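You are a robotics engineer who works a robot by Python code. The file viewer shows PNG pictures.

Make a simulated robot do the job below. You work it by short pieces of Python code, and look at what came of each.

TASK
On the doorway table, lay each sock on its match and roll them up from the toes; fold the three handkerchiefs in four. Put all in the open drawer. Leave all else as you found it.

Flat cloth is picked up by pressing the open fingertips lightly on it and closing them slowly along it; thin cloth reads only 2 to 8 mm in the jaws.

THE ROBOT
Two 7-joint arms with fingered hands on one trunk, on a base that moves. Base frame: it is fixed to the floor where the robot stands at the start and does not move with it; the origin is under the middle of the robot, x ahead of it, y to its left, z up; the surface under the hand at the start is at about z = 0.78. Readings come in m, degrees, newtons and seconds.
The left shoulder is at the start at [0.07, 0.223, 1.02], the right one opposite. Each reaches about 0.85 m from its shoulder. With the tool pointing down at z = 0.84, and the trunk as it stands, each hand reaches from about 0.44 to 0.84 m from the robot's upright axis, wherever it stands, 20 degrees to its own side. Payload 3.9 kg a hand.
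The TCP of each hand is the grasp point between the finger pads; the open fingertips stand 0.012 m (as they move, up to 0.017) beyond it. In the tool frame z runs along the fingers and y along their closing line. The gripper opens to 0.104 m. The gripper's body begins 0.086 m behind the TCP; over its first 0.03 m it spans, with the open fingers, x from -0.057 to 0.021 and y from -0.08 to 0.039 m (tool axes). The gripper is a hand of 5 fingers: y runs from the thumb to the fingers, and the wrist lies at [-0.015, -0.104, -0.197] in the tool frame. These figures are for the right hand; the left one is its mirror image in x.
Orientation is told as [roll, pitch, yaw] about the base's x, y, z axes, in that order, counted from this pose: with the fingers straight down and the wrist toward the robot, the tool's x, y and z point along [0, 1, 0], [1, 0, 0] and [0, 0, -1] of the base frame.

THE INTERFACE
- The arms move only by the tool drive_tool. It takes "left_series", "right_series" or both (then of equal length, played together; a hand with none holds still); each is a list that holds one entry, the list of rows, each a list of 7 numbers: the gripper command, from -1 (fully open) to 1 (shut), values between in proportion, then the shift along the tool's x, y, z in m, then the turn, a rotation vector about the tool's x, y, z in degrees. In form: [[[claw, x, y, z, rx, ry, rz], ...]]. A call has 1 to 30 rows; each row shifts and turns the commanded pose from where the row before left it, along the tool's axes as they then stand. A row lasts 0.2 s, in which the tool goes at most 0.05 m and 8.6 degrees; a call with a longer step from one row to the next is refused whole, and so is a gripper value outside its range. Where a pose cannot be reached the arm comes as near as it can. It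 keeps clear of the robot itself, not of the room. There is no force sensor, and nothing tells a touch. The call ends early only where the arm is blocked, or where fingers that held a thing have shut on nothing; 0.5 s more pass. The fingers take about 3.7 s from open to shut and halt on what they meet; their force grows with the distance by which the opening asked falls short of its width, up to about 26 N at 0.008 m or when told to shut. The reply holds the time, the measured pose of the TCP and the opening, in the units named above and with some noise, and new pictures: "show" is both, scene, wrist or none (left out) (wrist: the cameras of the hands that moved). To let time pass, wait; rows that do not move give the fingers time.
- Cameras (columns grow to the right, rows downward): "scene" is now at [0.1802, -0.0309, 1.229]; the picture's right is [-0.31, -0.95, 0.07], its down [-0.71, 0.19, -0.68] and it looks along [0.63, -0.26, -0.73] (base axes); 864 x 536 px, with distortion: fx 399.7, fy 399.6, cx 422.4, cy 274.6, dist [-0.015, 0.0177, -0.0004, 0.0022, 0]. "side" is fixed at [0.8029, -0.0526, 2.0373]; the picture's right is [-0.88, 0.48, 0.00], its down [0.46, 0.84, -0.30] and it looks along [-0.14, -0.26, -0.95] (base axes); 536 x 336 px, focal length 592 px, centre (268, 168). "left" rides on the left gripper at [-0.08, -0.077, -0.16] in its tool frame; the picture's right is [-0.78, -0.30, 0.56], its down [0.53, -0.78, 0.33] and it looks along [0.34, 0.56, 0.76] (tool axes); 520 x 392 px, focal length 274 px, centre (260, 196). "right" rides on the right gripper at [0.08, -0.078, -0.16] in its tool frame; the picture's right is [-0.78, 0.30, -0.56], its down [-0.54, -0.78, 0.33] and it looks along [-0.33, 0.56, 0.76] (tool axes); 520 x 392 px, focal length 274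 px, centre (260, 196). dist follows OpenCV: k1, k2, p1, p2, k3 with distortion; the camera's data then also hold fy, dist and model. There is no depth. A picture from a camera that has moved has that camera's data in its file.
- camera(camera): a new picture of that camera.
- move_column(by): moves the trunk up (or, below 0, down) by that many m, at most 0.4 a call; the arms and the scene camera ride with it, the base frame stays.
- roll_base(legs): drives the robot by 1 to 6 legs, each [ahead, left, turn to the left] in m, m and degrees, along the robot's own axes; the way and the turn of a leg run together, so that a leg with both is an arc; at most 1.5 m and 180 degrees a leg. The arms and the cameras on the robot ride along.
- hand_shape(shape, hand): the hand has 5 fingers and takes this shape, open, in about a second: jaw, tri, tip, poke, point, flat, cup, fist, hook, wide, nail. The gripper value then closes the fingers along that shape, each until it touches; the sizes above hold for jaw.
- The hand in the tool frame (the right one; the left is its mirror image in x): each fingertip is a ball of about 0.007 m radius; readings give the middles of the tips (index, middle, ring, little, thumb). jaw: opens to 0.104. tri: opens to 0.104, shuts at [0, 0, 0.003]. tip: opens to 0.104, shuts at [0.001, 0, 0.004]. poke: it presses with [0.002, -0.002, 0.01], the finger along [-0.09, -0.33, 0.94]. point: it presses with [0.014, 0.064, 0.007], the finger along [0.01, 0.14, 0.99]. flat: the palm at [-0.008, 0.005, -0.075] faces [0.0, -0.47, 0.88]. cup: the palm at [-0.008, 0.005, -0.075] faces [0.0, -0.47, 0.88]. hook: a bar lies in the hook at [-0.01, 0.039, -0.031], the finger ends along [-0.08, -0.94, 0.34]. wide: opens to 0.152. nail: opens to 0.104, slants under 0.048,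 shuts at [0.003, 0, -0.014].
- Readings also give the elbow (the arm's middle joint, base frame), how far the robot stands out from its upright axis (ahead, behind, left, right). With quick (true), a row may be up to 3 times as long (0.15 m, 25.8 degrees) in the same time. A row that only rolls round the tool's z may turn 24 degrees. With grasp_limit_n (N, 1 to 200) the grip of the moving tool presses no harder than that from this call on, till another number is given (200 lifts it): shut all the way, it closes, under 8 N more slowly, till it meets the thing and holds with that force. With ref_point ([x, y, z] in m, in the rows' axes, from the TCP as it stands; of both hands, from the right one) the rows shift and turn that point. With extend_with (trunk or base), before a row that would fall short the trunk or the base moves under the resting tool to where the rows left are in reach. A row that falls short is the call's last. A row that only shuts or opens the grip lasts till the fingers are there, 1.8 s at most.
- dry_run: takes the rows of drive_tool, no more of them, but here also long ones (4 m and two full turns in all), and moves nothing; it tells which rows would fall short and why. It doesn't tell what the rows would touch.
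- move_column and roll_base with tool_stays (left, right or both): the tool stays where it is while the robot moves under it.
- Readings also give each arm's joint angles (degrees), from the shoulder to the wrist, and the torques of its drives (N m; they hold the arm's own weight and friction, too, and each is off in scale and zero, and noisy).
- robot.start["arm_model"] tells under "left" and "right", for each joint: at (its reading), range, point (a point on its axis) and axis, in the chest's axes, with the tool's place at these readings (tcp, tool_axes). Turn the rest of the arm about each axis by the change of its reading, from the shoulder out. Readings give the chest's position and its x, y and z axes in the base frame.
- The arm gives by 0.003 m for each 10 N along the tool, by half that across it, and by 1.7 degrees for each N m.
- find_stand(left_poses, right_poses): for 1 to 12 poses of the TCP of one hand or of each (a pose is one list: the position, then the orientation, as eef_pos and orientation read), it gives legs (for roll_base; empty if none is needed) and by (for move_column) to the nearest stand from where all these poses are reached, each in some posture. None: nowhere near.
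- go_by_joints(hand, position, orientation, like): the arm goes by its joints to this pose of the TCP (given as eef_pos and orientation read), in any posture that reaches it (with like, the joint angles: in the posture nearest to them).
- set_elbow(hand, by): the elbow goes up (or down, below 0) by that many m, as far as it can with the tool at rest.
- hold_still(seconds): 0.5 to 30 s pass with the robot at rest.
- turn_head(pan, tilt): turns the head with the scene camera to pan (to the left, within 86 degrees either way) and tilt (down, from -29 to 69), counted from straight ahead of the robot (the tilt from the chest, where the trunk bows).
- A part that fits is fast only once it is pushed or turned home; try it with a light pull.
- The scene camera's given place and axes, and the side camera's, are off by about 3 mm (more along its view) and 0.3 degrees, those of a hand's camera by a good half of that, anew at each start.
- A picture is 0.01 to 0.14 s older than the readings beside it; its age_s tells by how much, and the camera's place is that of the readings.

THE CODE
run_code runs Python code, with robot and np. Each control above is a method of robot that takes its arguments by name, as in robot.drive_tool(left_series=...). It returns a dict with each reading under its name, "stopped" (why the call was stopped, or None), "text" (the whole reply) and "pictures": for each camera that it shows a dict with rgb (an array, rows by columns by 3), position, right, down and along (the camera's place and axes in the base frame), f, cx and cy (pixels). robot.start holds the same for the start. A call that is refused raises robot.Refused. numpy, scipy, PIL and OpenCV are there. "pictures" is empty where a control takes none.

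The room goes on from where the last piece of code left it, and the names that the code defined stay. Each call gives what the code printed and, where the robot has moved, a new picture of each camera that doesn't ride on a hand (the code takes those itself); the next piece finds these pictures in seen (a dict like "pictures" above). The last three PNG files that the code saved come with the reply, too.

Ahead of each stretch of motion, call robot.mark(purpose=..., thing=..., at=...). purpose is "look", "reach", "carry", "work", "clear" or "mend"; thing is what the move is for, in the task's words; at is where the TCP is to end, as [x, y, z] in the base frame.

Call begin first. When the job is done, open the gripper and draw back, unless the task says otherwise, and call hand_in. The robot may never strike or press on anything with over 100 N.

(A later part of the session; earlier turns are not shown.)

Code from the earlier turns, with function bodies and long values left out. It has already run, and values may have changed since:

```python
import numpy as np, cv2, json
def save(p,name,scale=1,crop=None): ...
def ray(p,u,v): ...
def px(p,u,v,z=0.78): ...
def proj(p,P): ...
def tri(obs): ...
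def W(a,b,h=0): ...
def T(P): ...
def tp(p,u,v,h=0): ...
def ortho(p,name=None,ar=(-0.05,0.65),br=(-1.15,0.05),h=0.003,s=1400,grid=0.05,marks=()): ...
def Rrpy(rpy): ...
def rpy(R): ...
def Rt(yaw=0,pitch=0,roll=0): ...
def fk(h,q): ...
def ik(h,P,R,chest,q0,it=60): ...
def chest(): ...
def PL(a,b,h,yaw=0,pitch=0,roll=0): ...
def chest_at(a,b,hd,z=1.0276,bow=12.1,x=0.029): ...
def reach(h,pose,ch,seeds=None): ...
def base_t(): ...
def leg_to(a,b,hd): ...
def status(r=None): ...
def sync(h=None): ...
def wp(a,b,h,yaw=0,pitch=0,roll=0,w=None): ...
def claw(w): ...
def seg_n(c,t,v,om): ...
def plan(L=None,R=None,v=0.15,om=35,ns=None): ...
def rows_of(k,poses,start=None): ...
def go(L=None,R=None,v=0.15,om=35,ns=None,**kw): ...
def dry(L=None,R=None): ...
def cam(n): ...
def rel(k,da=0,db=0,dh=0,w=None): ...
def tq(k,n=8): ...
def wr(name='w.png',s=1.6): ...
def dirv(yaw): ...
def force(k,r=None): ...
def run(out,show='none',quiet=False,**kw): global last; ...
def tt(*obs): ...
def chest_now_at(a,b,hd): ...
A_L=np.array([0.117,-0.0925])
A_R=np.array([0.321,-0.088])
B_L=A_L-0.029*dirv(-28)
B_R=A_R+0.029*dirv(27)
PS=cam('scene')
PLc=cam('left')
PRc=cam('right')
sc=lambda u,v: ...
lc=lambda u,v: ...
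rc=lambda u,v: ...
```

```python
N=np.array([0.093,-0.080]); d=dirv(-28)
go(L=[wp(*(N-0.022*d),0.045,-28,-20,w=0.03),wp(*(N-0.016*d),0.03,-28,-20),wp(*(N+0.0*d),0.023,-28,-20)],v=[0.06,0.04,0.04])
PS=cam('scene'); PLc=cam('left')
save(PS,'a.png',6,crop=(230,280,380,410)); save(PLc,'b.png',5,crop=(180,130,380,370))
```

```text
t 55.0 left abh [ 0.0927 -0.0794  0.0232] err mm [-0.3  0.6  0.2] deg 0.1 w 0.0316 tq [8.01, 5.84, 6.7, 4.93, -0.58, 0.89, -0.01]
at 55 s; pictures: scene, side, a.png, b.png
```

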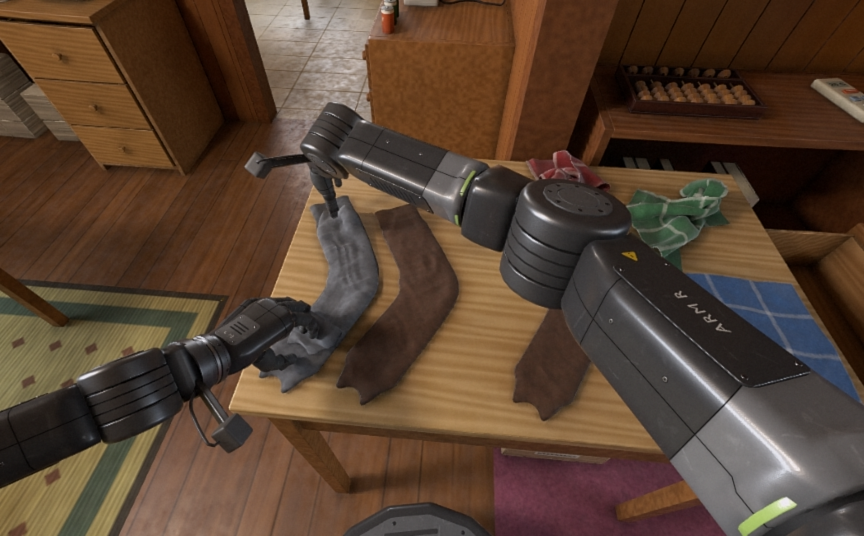

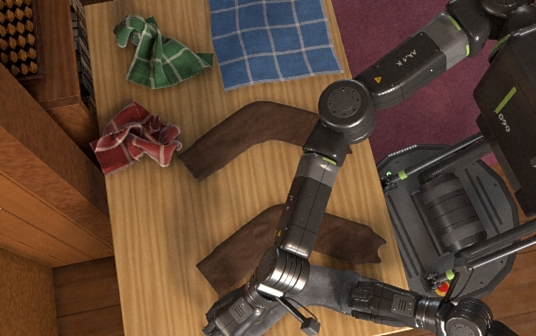

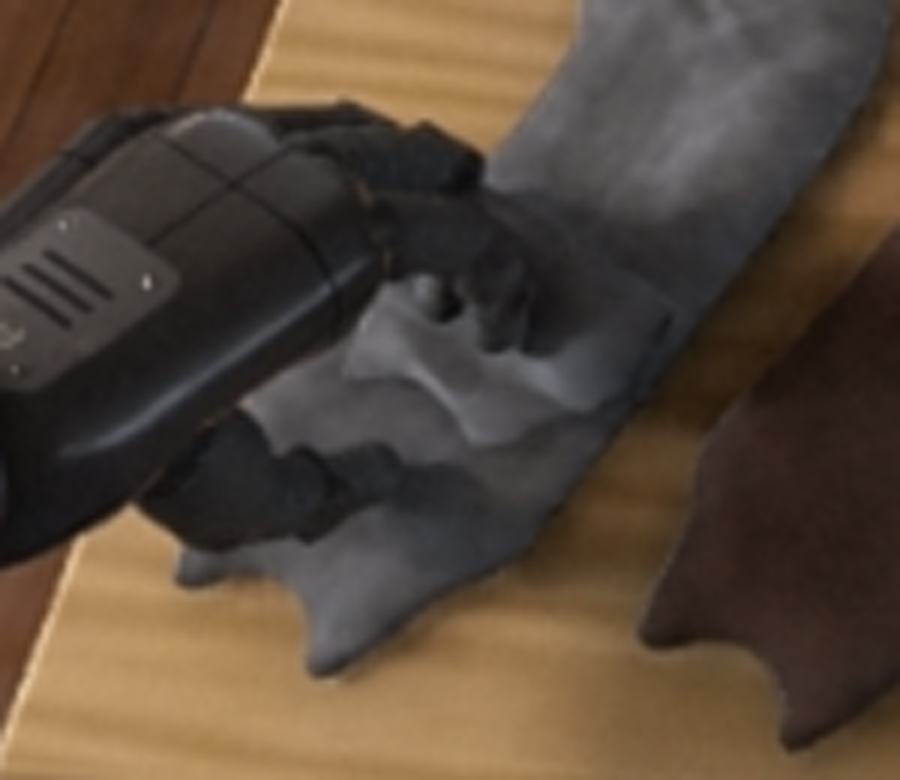

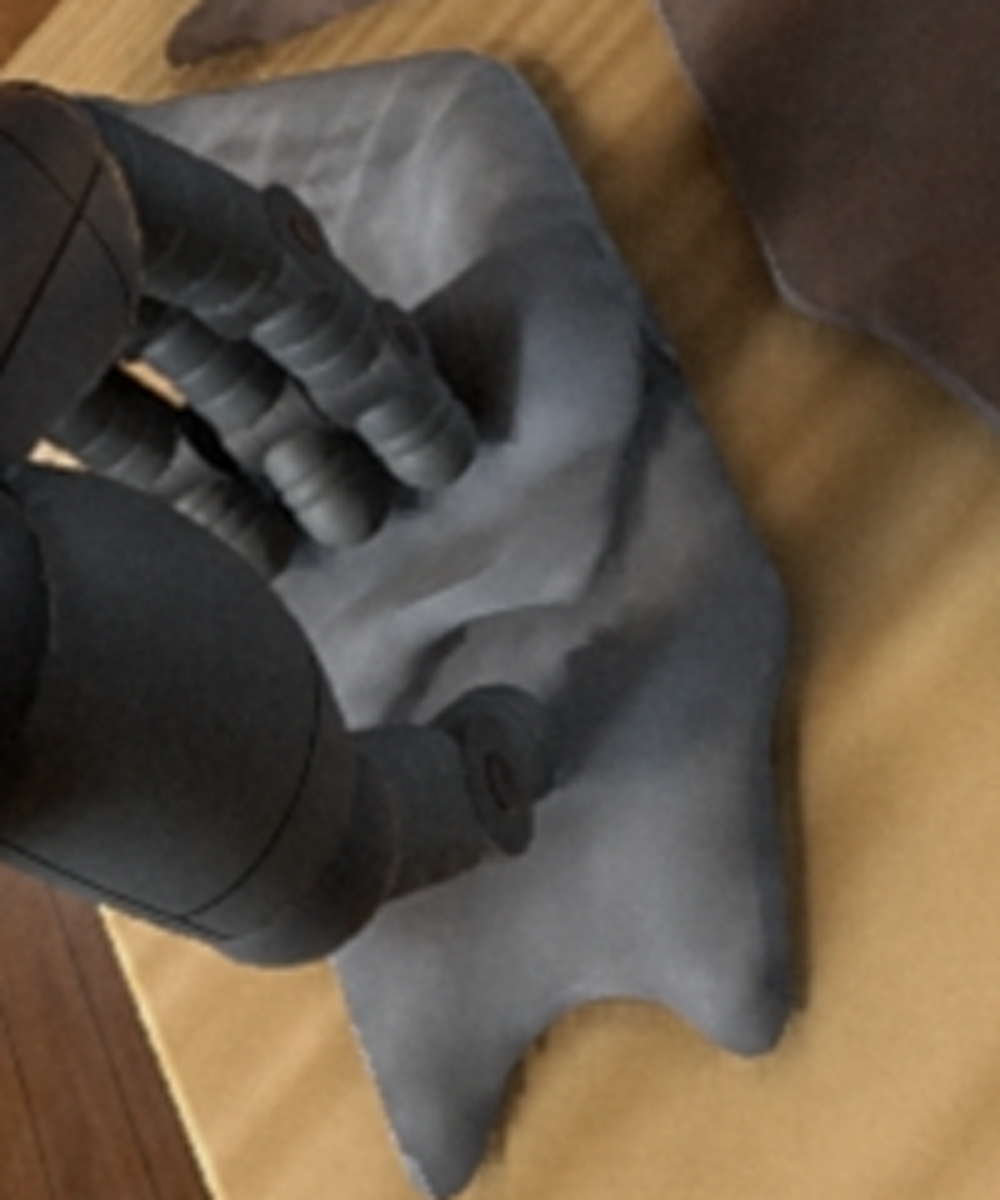

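```python
go(L=[wp(*(N+0.012*d),0.0225,-28,-22,w=0.0),None],ns=[7,2],grasp_limit_n=10)
save(cam('left'),'a.png',4,crop=(180,130,380,370))
go(L=[wp(*(N+0.004*d),0.04,-28,-22),wp(*(N-0.02*d),0.045,-28,-24)],v=0.04)
PS=cam('scene'); PLc=cam('left')
save(PS,'b.png',6,crop=(230,280,380,410)); save(PLc,'c.png',4,crop=(180,130,380,370))
```

```text
t 57.3 left abh [ 0.1031 -0.0855  0.0227] err mm [-0.5  0.2  0.2] deg 0.2 w 0.0 tq [8.81, 6.13, 6.75, 5.29, -0.47, 0.77, -0.03]
t 59.3 left abh [ 0.075  -0.0709  0.0453] err mm [-0.3 -0.3  0.3] deg 0.0 w 0.0 tq [7.69, 6.89, 6.57, 5.0, -0.5, 0.64, -0.07]
at 59 s; pictures: scene, side, a.png, b.png, c.png
```

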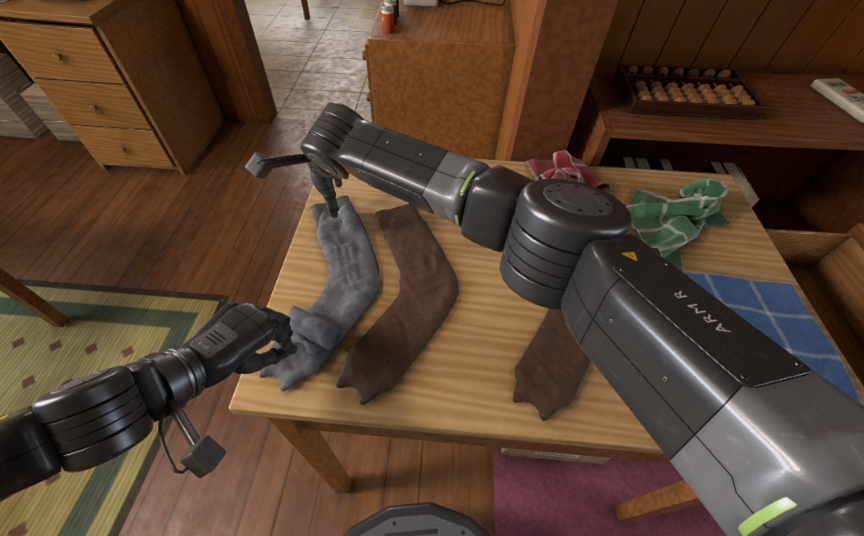

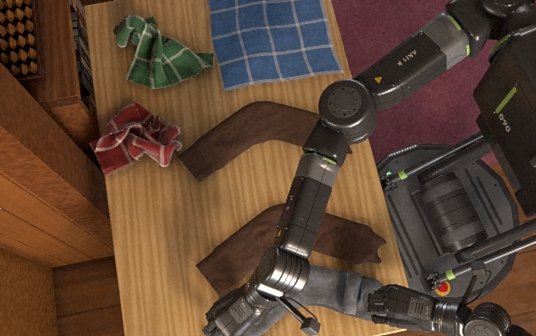

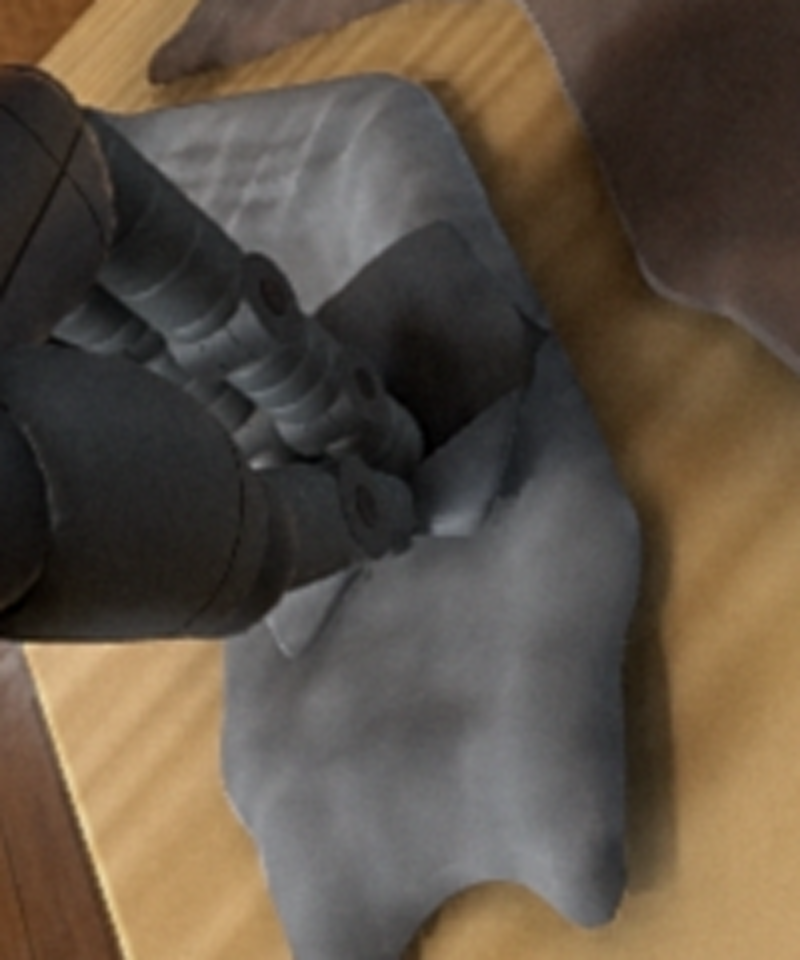

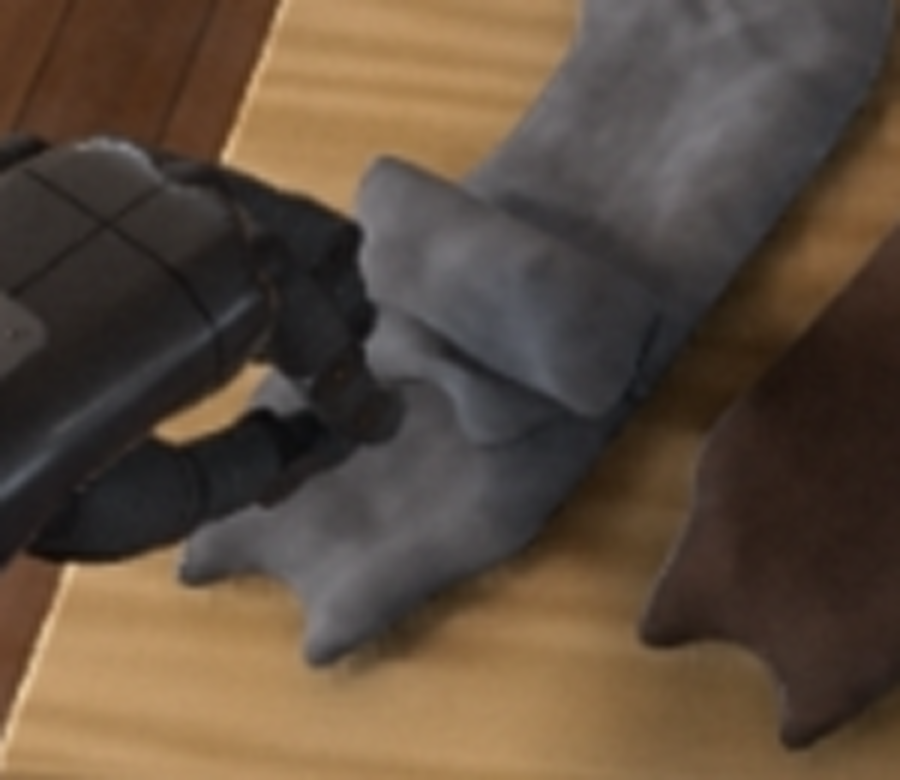

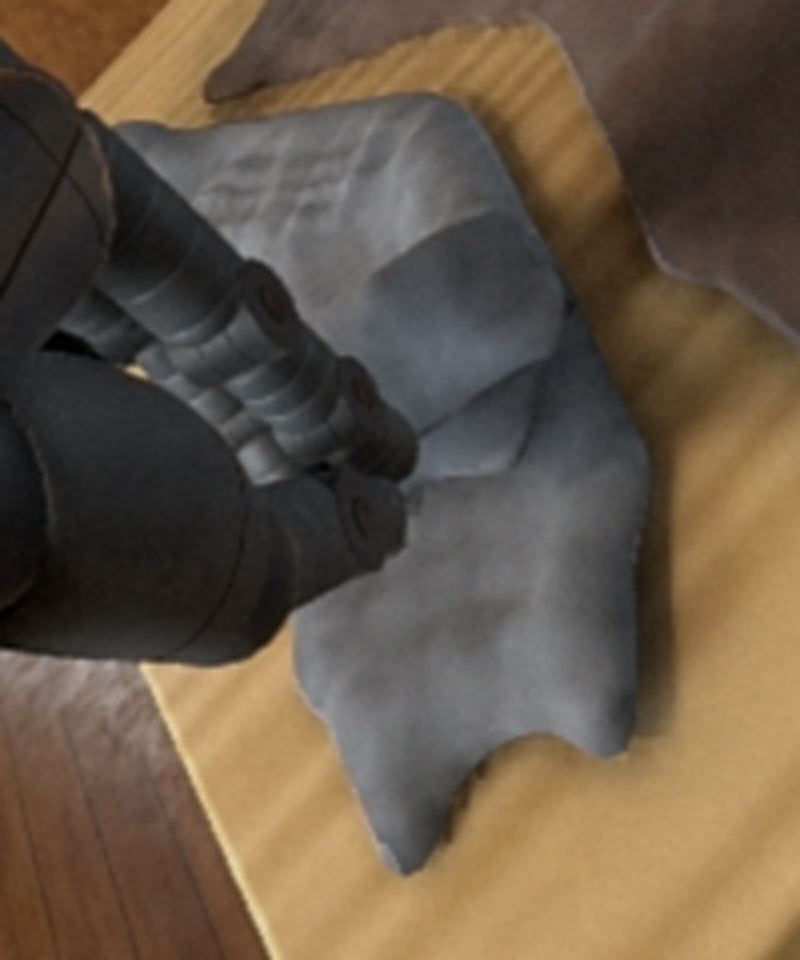

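```python
def tipwp(tip,s_ab,h,yaw,pitch,w,roll=0):
    """pose that puts the middle of the finger row ('f') or thumb ('t') at s_ab, centre height h"""
    R=Rt(yaw,pitch,roll); y=w/2+0.007
    off=np.array([0,y,0.0038]) if tip=='f' else np.array([0,-y,0.003])
    return (W(s_ab[0],s_ab[1],h)-R@off,R,w)
Lw=[tipwp('f',N+0.002*d,0.05,-28,8,0.04),tipwp('f',N+0.006*d,0.032,-28,8,0.04),tipwp('f',N+0.017*d,0.018,-28,8,0.04),tipwp('f',N+0.017*d,0.0105,-28,8,0.04)]
Rw=[wp(0.215,-0.13,0.06,55,w=0.02),wp(0.21,-0.13,0.04,55),wp(0.21,-0.13,0.022,55),wp(0.21,-0.13,0.012,55)]
dry(Lw,Rw)
go(L=Lw,R=Rw,v=[0.12,0.05,0.05,0.03])
PS=cam('scene'); PLc=cam('left')
save(PS,'b.png',6,crop=(230,280,380,410)); save(PLc,'c.png',4,crop=(180,130,380,370)); save(cam('right'),'a.png',2)
```

```text
every row is in reach
left fingertips at the last pose, as now bent (base frame): [[0.561, -0.053, 0.794], [0.575, -0.041, 0.794], [0.587, -0.031, 0.798], [0.6, -0.023, 0.809], [0.561, -0.042, 0.796]]
right fingertips at the last pose, as now bent (base frame): [[0.691, -0.113, 0.788], [0.701, -0.127, 0.788], [0.711, -0.139, 0.791], [0.722, -0.149, 0.804], [0.643, -0.157, 0.789]]
t 64.8 left abh [ 0.0847 -0.0758  0.0189] err mm [-0.1 -0.2  0.9] deg 0.1 w 0.04 tq [10.16, 3.76, 6.4, 3.55, -0.08, 0.54, -0.07]
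t 64.8 right abh [ 0.2102 -0.1298  0.0151] err mm [0.2 0.2 3.1] deg 0.2 w 0.0192 tq [12.65, -1.62, 5.31, 1.04, 0.05, 0.27, 0.0]
at 65 s; pictures: scene, side, b.png, c.png, a.png
```

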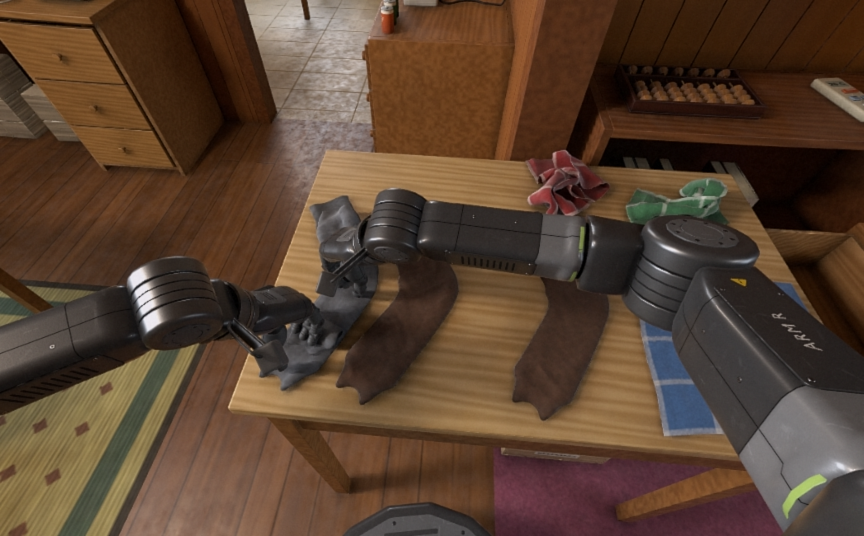

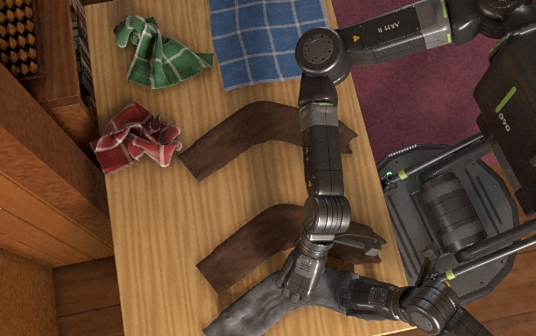

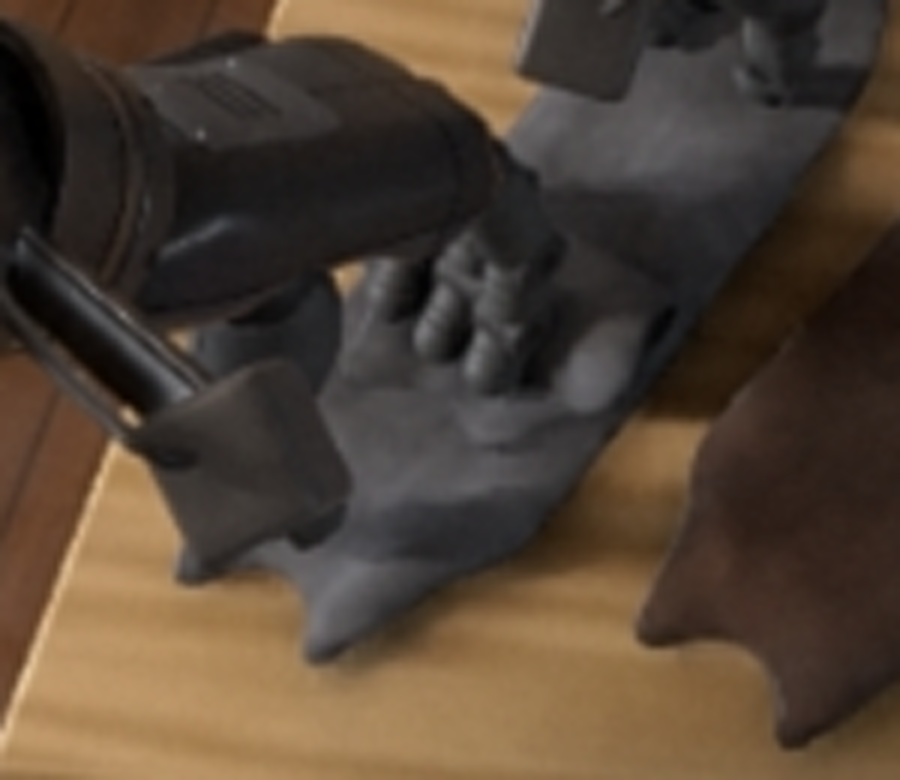

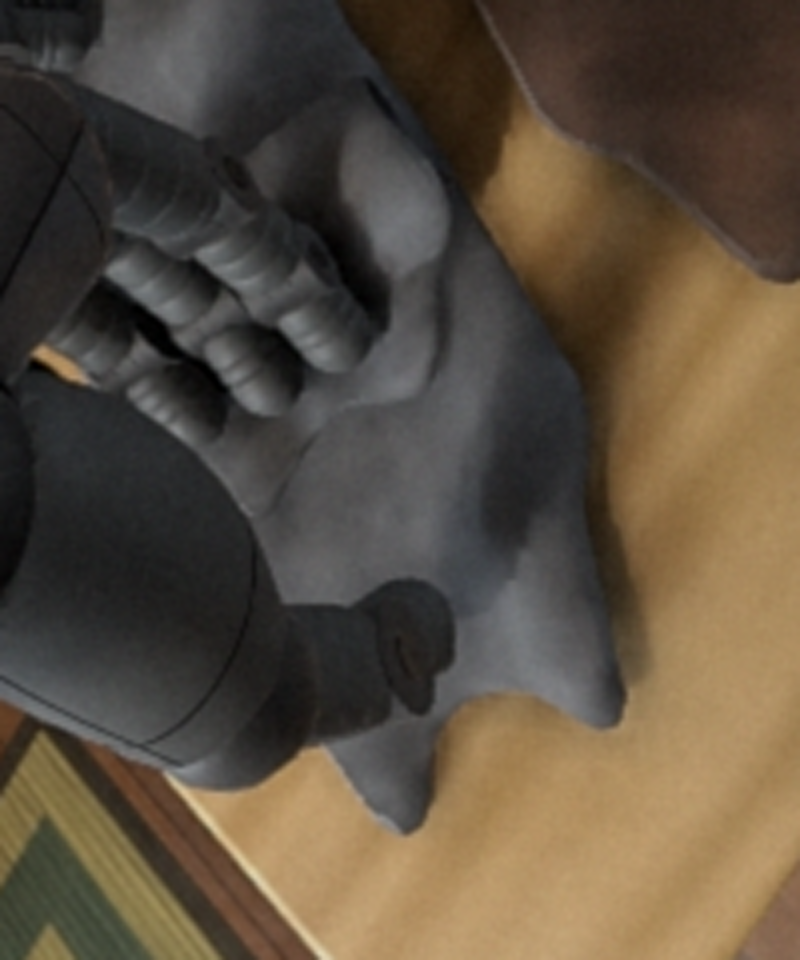

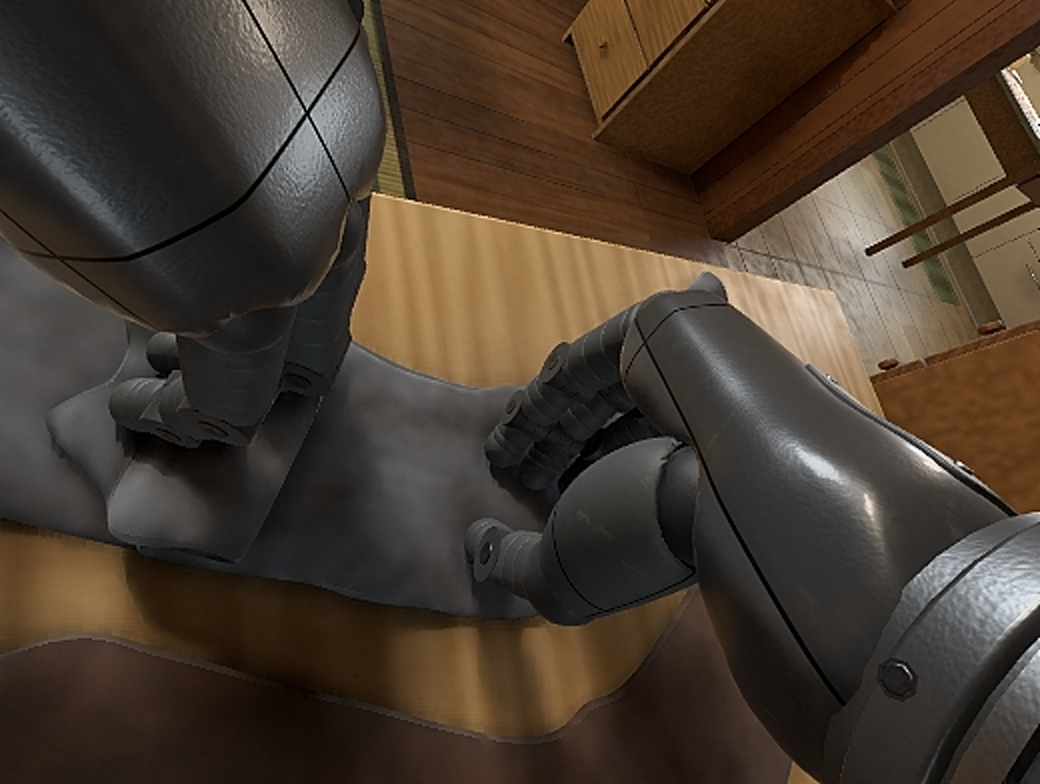

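```python
go(L=[tipwp('f',N+0.015*d,0.0095,-28,8,0.04),tipwp('f',N-0.015*d,0.009,-28,8,0.04)],v=0.025)
PS=cam('scene'); PLc=cam('left')
save(PS,'b.png',6,crop=(230,280,380,410)); save(PLc,'c.png',4,crop=(180,130,380,370)); save(cam('right'),'a.png',2)
```

```text
t 67.0 left abh [ 0.0579 -0.0619  0.0185] err mm [ 1.3 -1.2  2. ] deg 0.5 w 0.0396 tq [8.06, 5.21, 4.9, 3.41, 0.1, -0.34, -0.13]
at 67 s; pictures: scene, side, b.png, c.png, a.png
```

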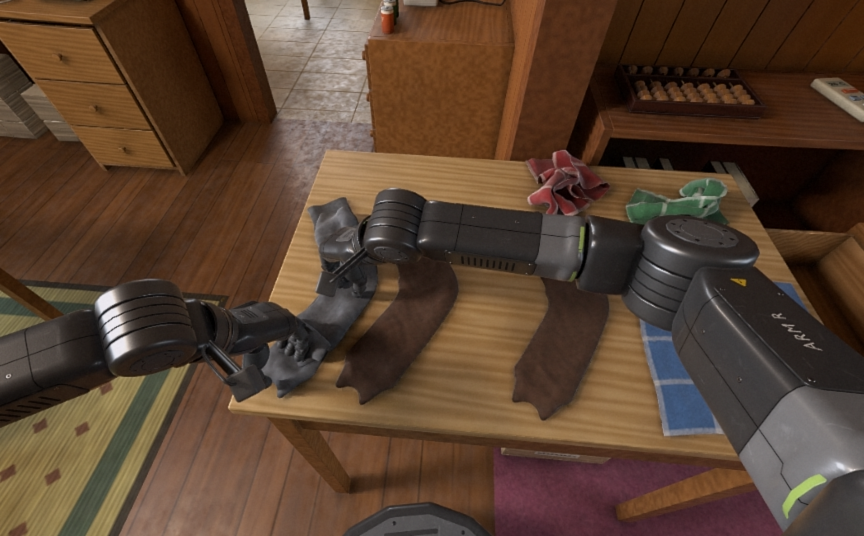

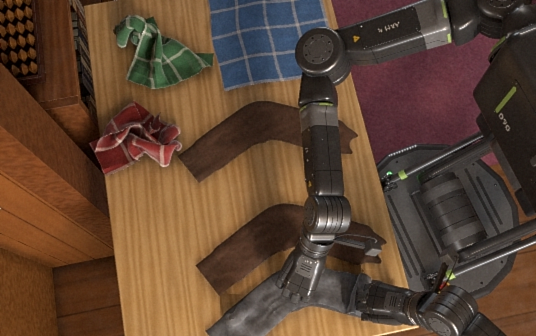

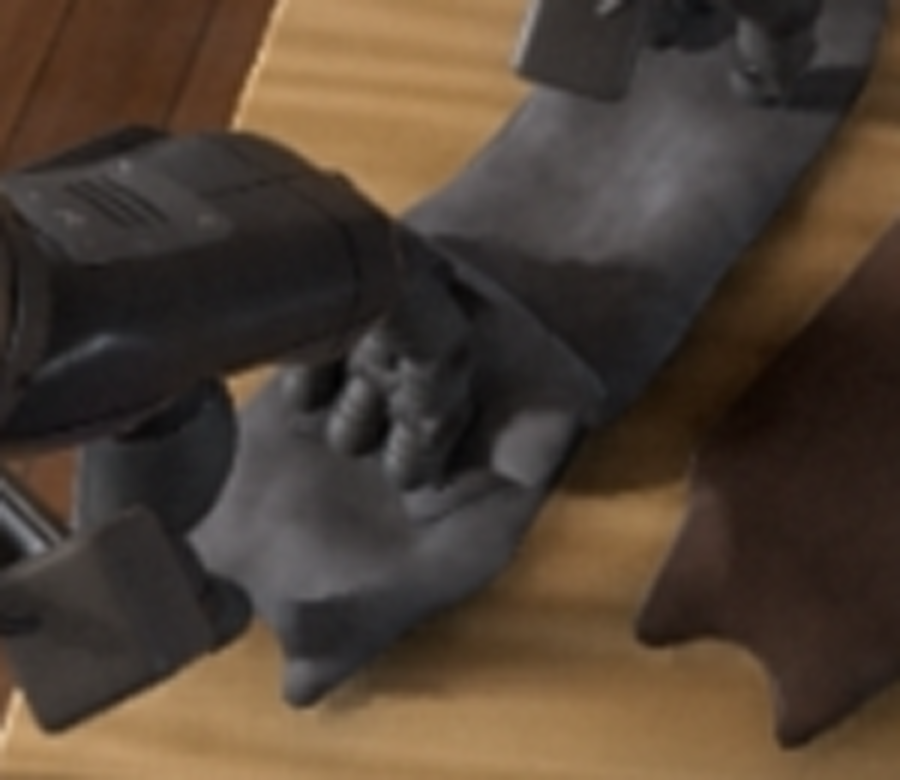

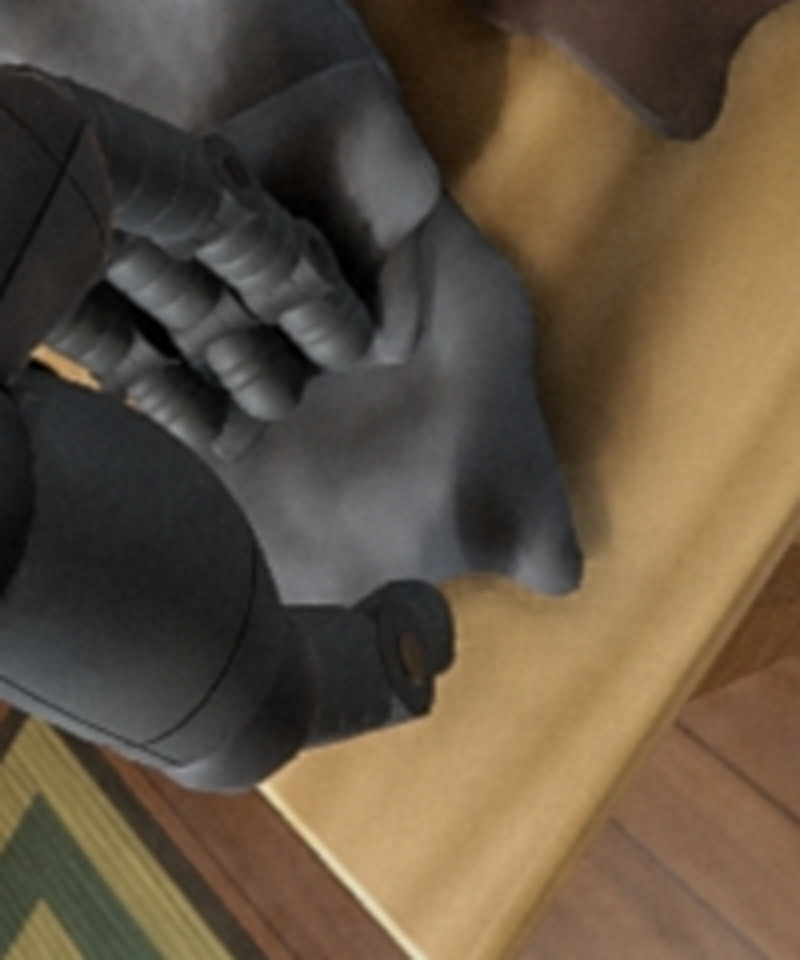

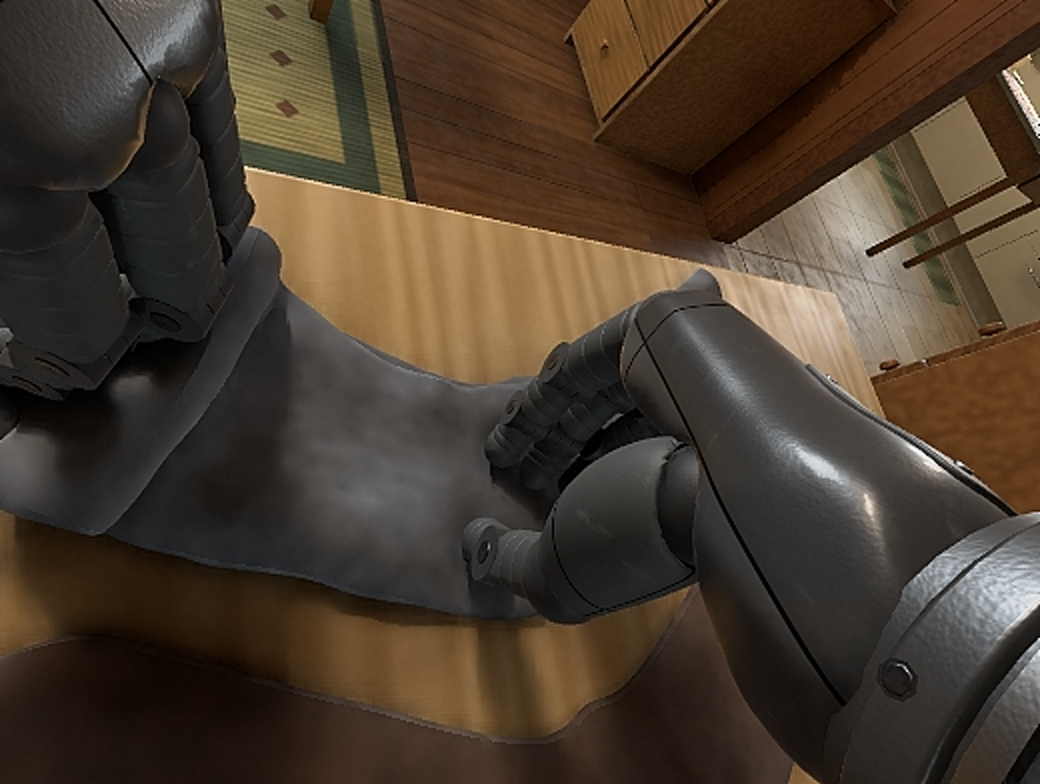

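```python
go(L=[tipwp('f',N-0.014*d,0.034,-28,8,0.04),tipwp('f',N-0.006*d,0.034,-28,8,0.04),tipwp('f',N+0.006*d,0.02,-28,8,0.04),tipwp('f',N+0.006*d,0.0115,-28,8,0.04)],v=[0.06,0.05,0.05,0.04])
save(cam('left'),'a.png',4,crop=(180,130,380,370))
go(L=[tipwp('f',N-0.022*d,0.0115,-28,8,0.04)],v=0.03)
PS=cam('scene'); PLc=cam('left')
save(PS,'b.png',6,crop=(230,280,380,410)); save(PLc,'c.png',4,crop=(180,130,380,370))
```

```text
t 69.1 left abh [ 0.0756 -0.0709  0.0196] err mm [ 0.5 -0.4  0.6] deg 0.1 w 0.0392 tq [10.38, 4.36, 6.93, 3.94, -0.44, 0.54, -0.02]
t 70.7 left abh [ 0.0506 -0.0575  0.019 ] err mm [ 0.2 -0.2 -0. ] deg 0.1 w 0.04 tq [9.54, 5.37, 6.2, 3.74, -0.18, 0.19, -0.1]
at 71 s; pictures: scene, side, a.png, b.png, c.png
```

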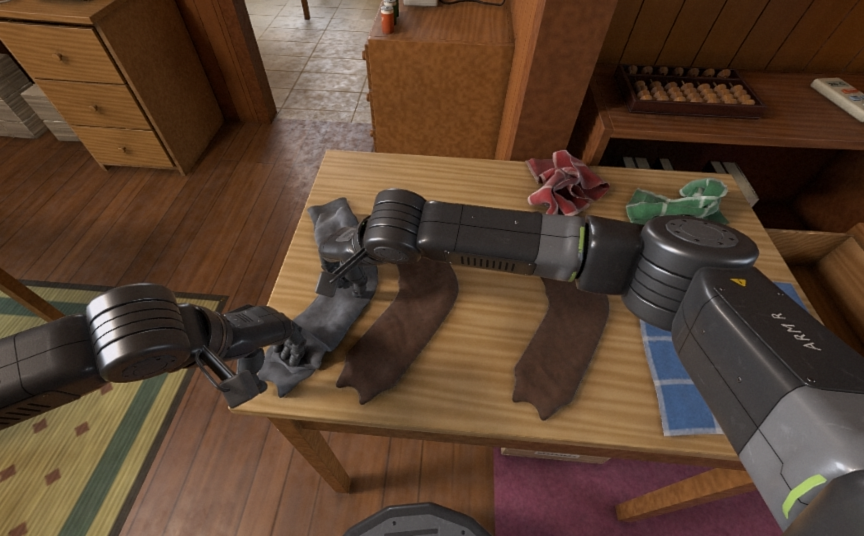

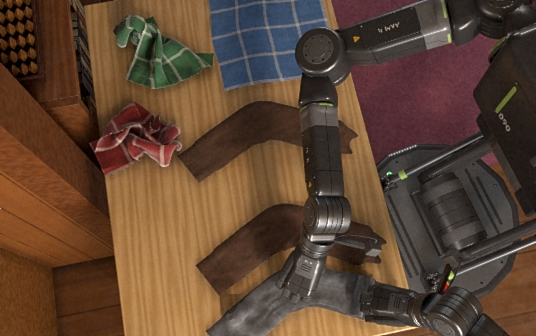

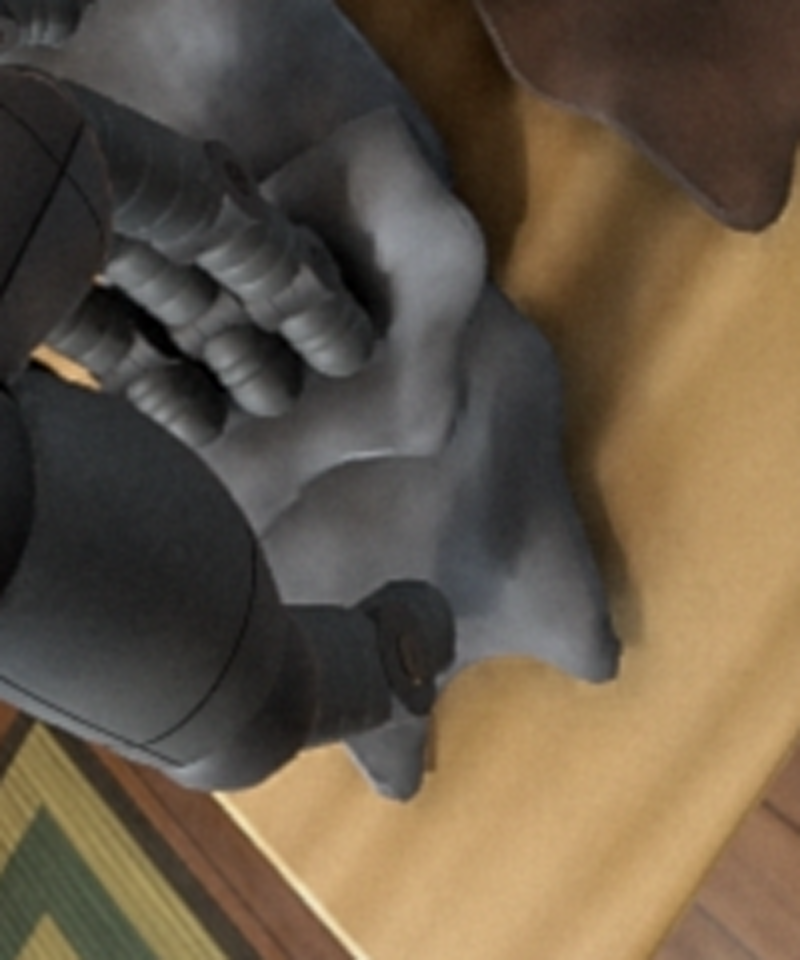

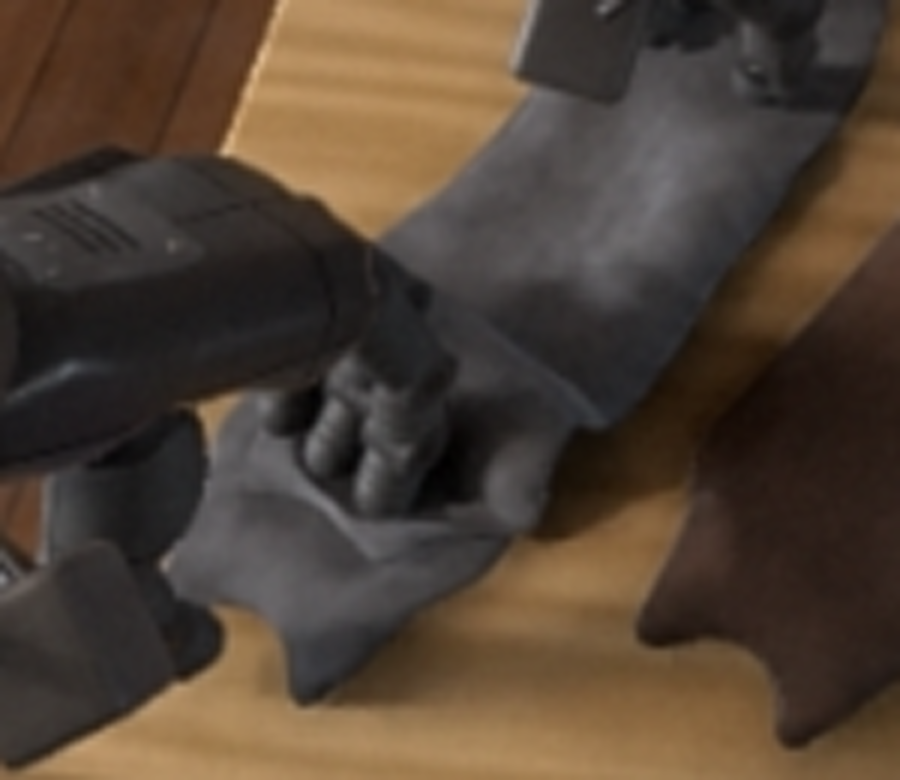

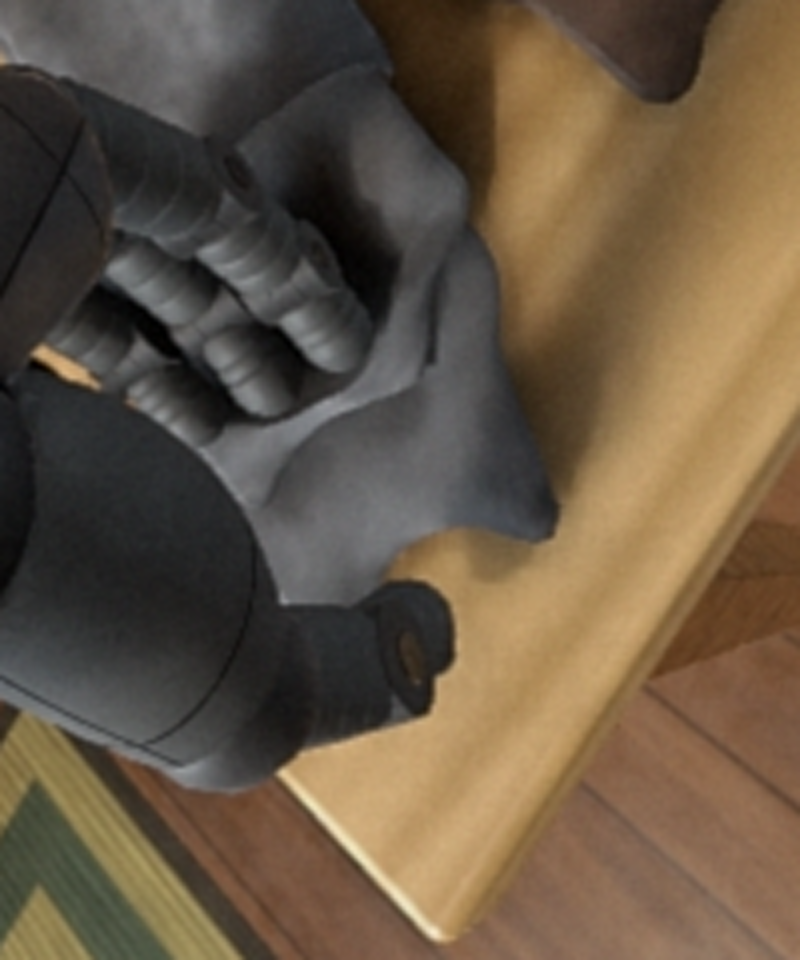

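```python
go(L=[tipwp('f',N-0.046*d+np.array([0.002,0.004]),0.0125,-28,8,0.04)],v=0.03)
PS=cam('scene'); PLc=cam('left')
save(PS,'b.png',6,crop=(230,280,380,410)); save(PLc,'c.png',4,crop=(180,130,380,370)); save(cam('right'),'a.png',2)
```

```text
t 72.2 left abh [ 0.0314 -0.0418  0.02  ] err mm [ 0.2  0.3 -0. ] deg 0.1 w 0.0408 tq [8.95, 4.91, 6.58, 3.81, -0.28, 0.49, -0.01]
at 72 s; pictures: scene, side, b.png, c.png, a.png
```

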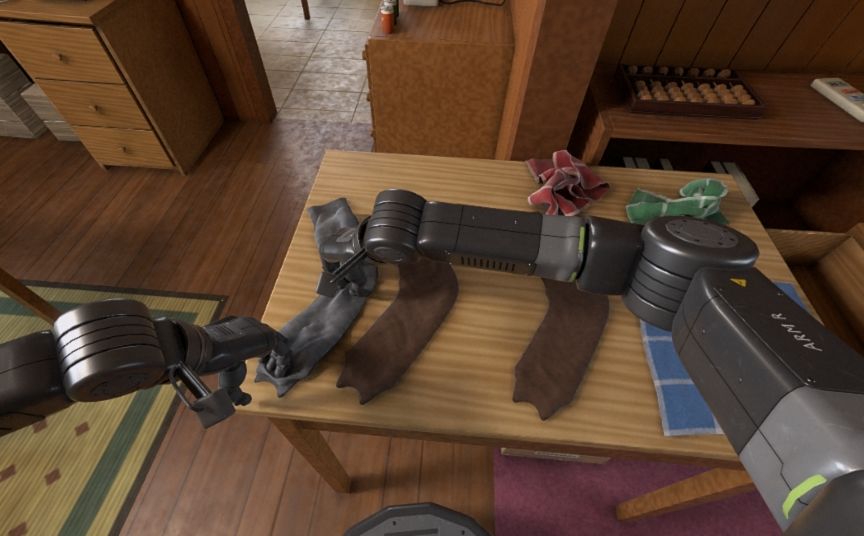

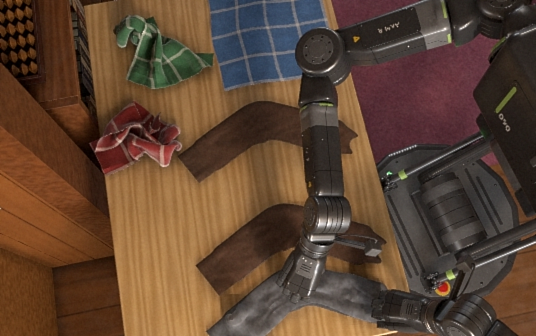

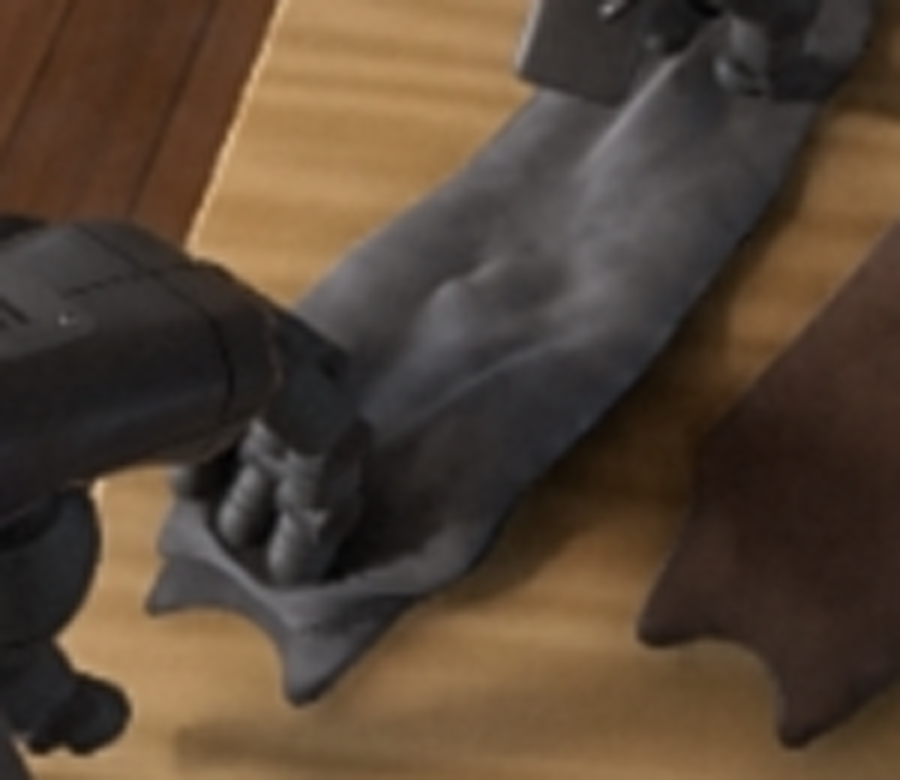

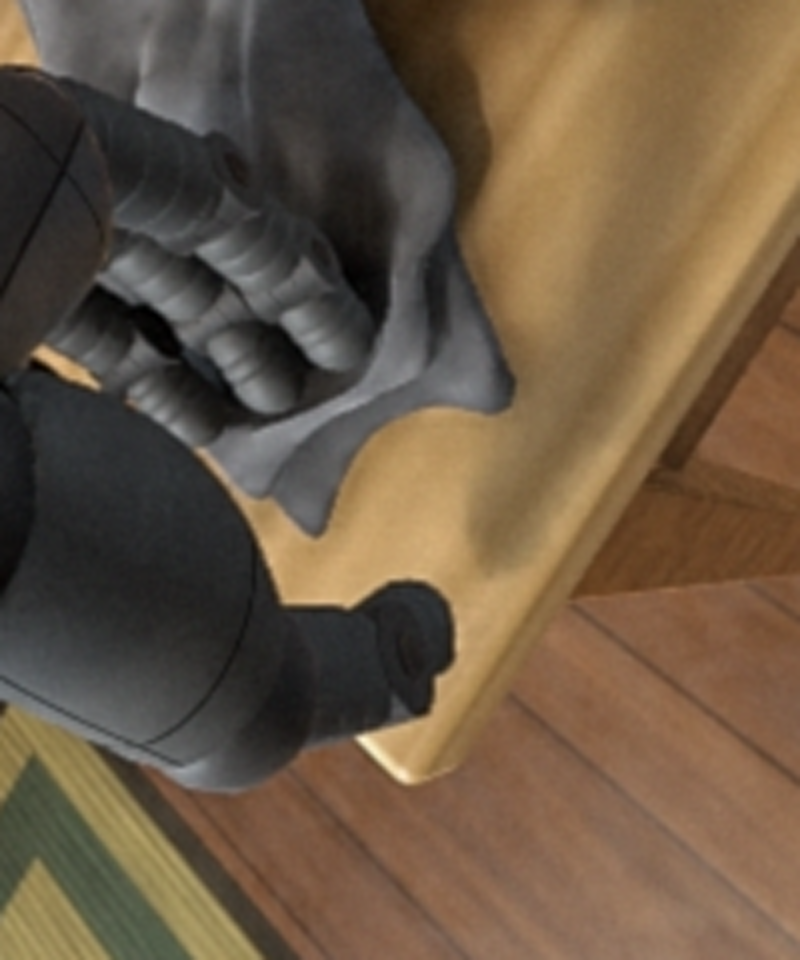

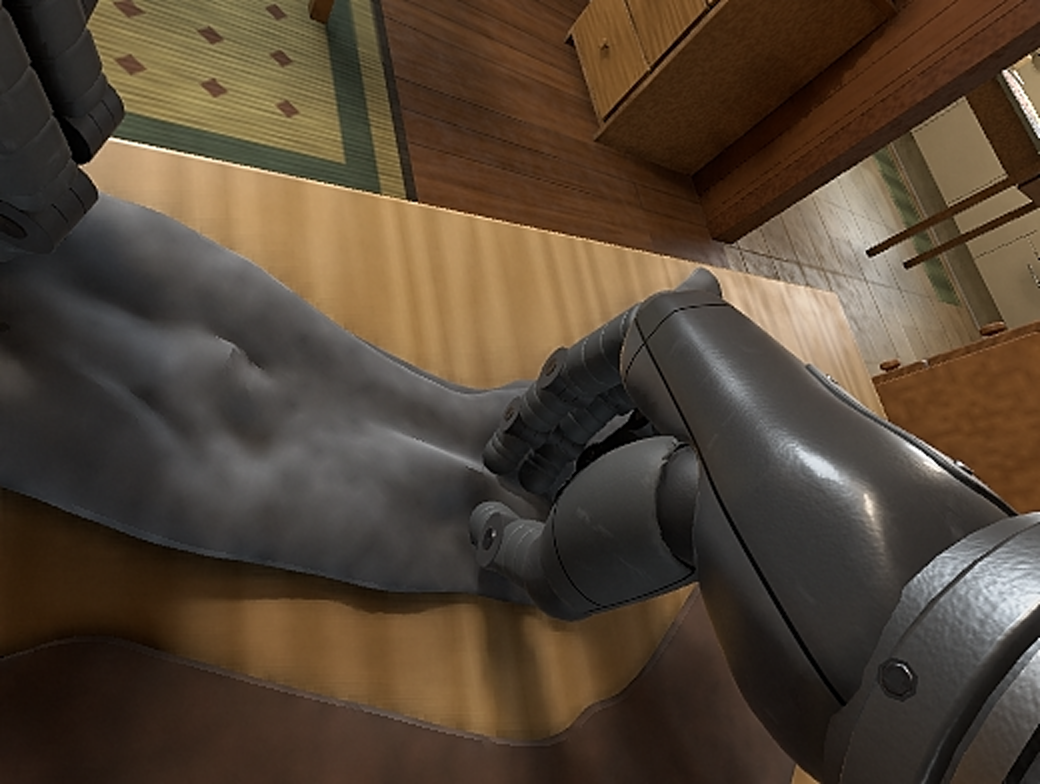

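```python
EL=np.array([0.0453,-0.4228]); ER=np.array([0.4024,-0.4274])
robot.mark(purpose='reach',thing='brown sock',at=list(W(*EL,0.012)))
Lw=[rel('left',dh=0.03),wp(0.04,-0.12,0.08,-28,4),wp(0.045,-0.36,0.075,-28,0,w=0.028),wp(*EL,0.04,-28)]
Rw=[rel('right',dh=0.035),wp(0.26,-0.2,0.09,48),wp(0.385,-0.40,0.085,29,0,w=0.028),wp(*ER,0.05,27)]
dry(Lw+[wp(*EL,0.01,-28),wp(0.056,-0.428,0.2,-28),wp(0.056,-0.3,0.2,-28),wp(0.056,-0.178,0.03,-28),wp(0.035,-0.168,0.02,-28)],Rw+[wp(*ER,0.01,27),wp(0.392,-0.433,0.2,27),wp(0.392,-0.3,0.2,27),wp(0.392,-0.183,0.03,27),wp(0.412,-0.173,0.02,27)])
```

```text
every row is in reach
left fingertips at the last pose, as now bent (base frame): [[0.504, -0.145, 0.795], [0.516, -0.133, 0.795], [0.528, -0.121, 0.799], [0.541, -0.113, 0.811], [0.47, -0.101, 0.796]]
right fingertips at the last pose, as now bent (base frame): [[0.86, -0.231, 0.798], [0.864, -0.248, 0.798], [0.864, -0.264, 0.8], [0.868, -0.28, 0.813], [0.836, -0.24, 0.799]]
at 72 s; pictures: scene, side
```

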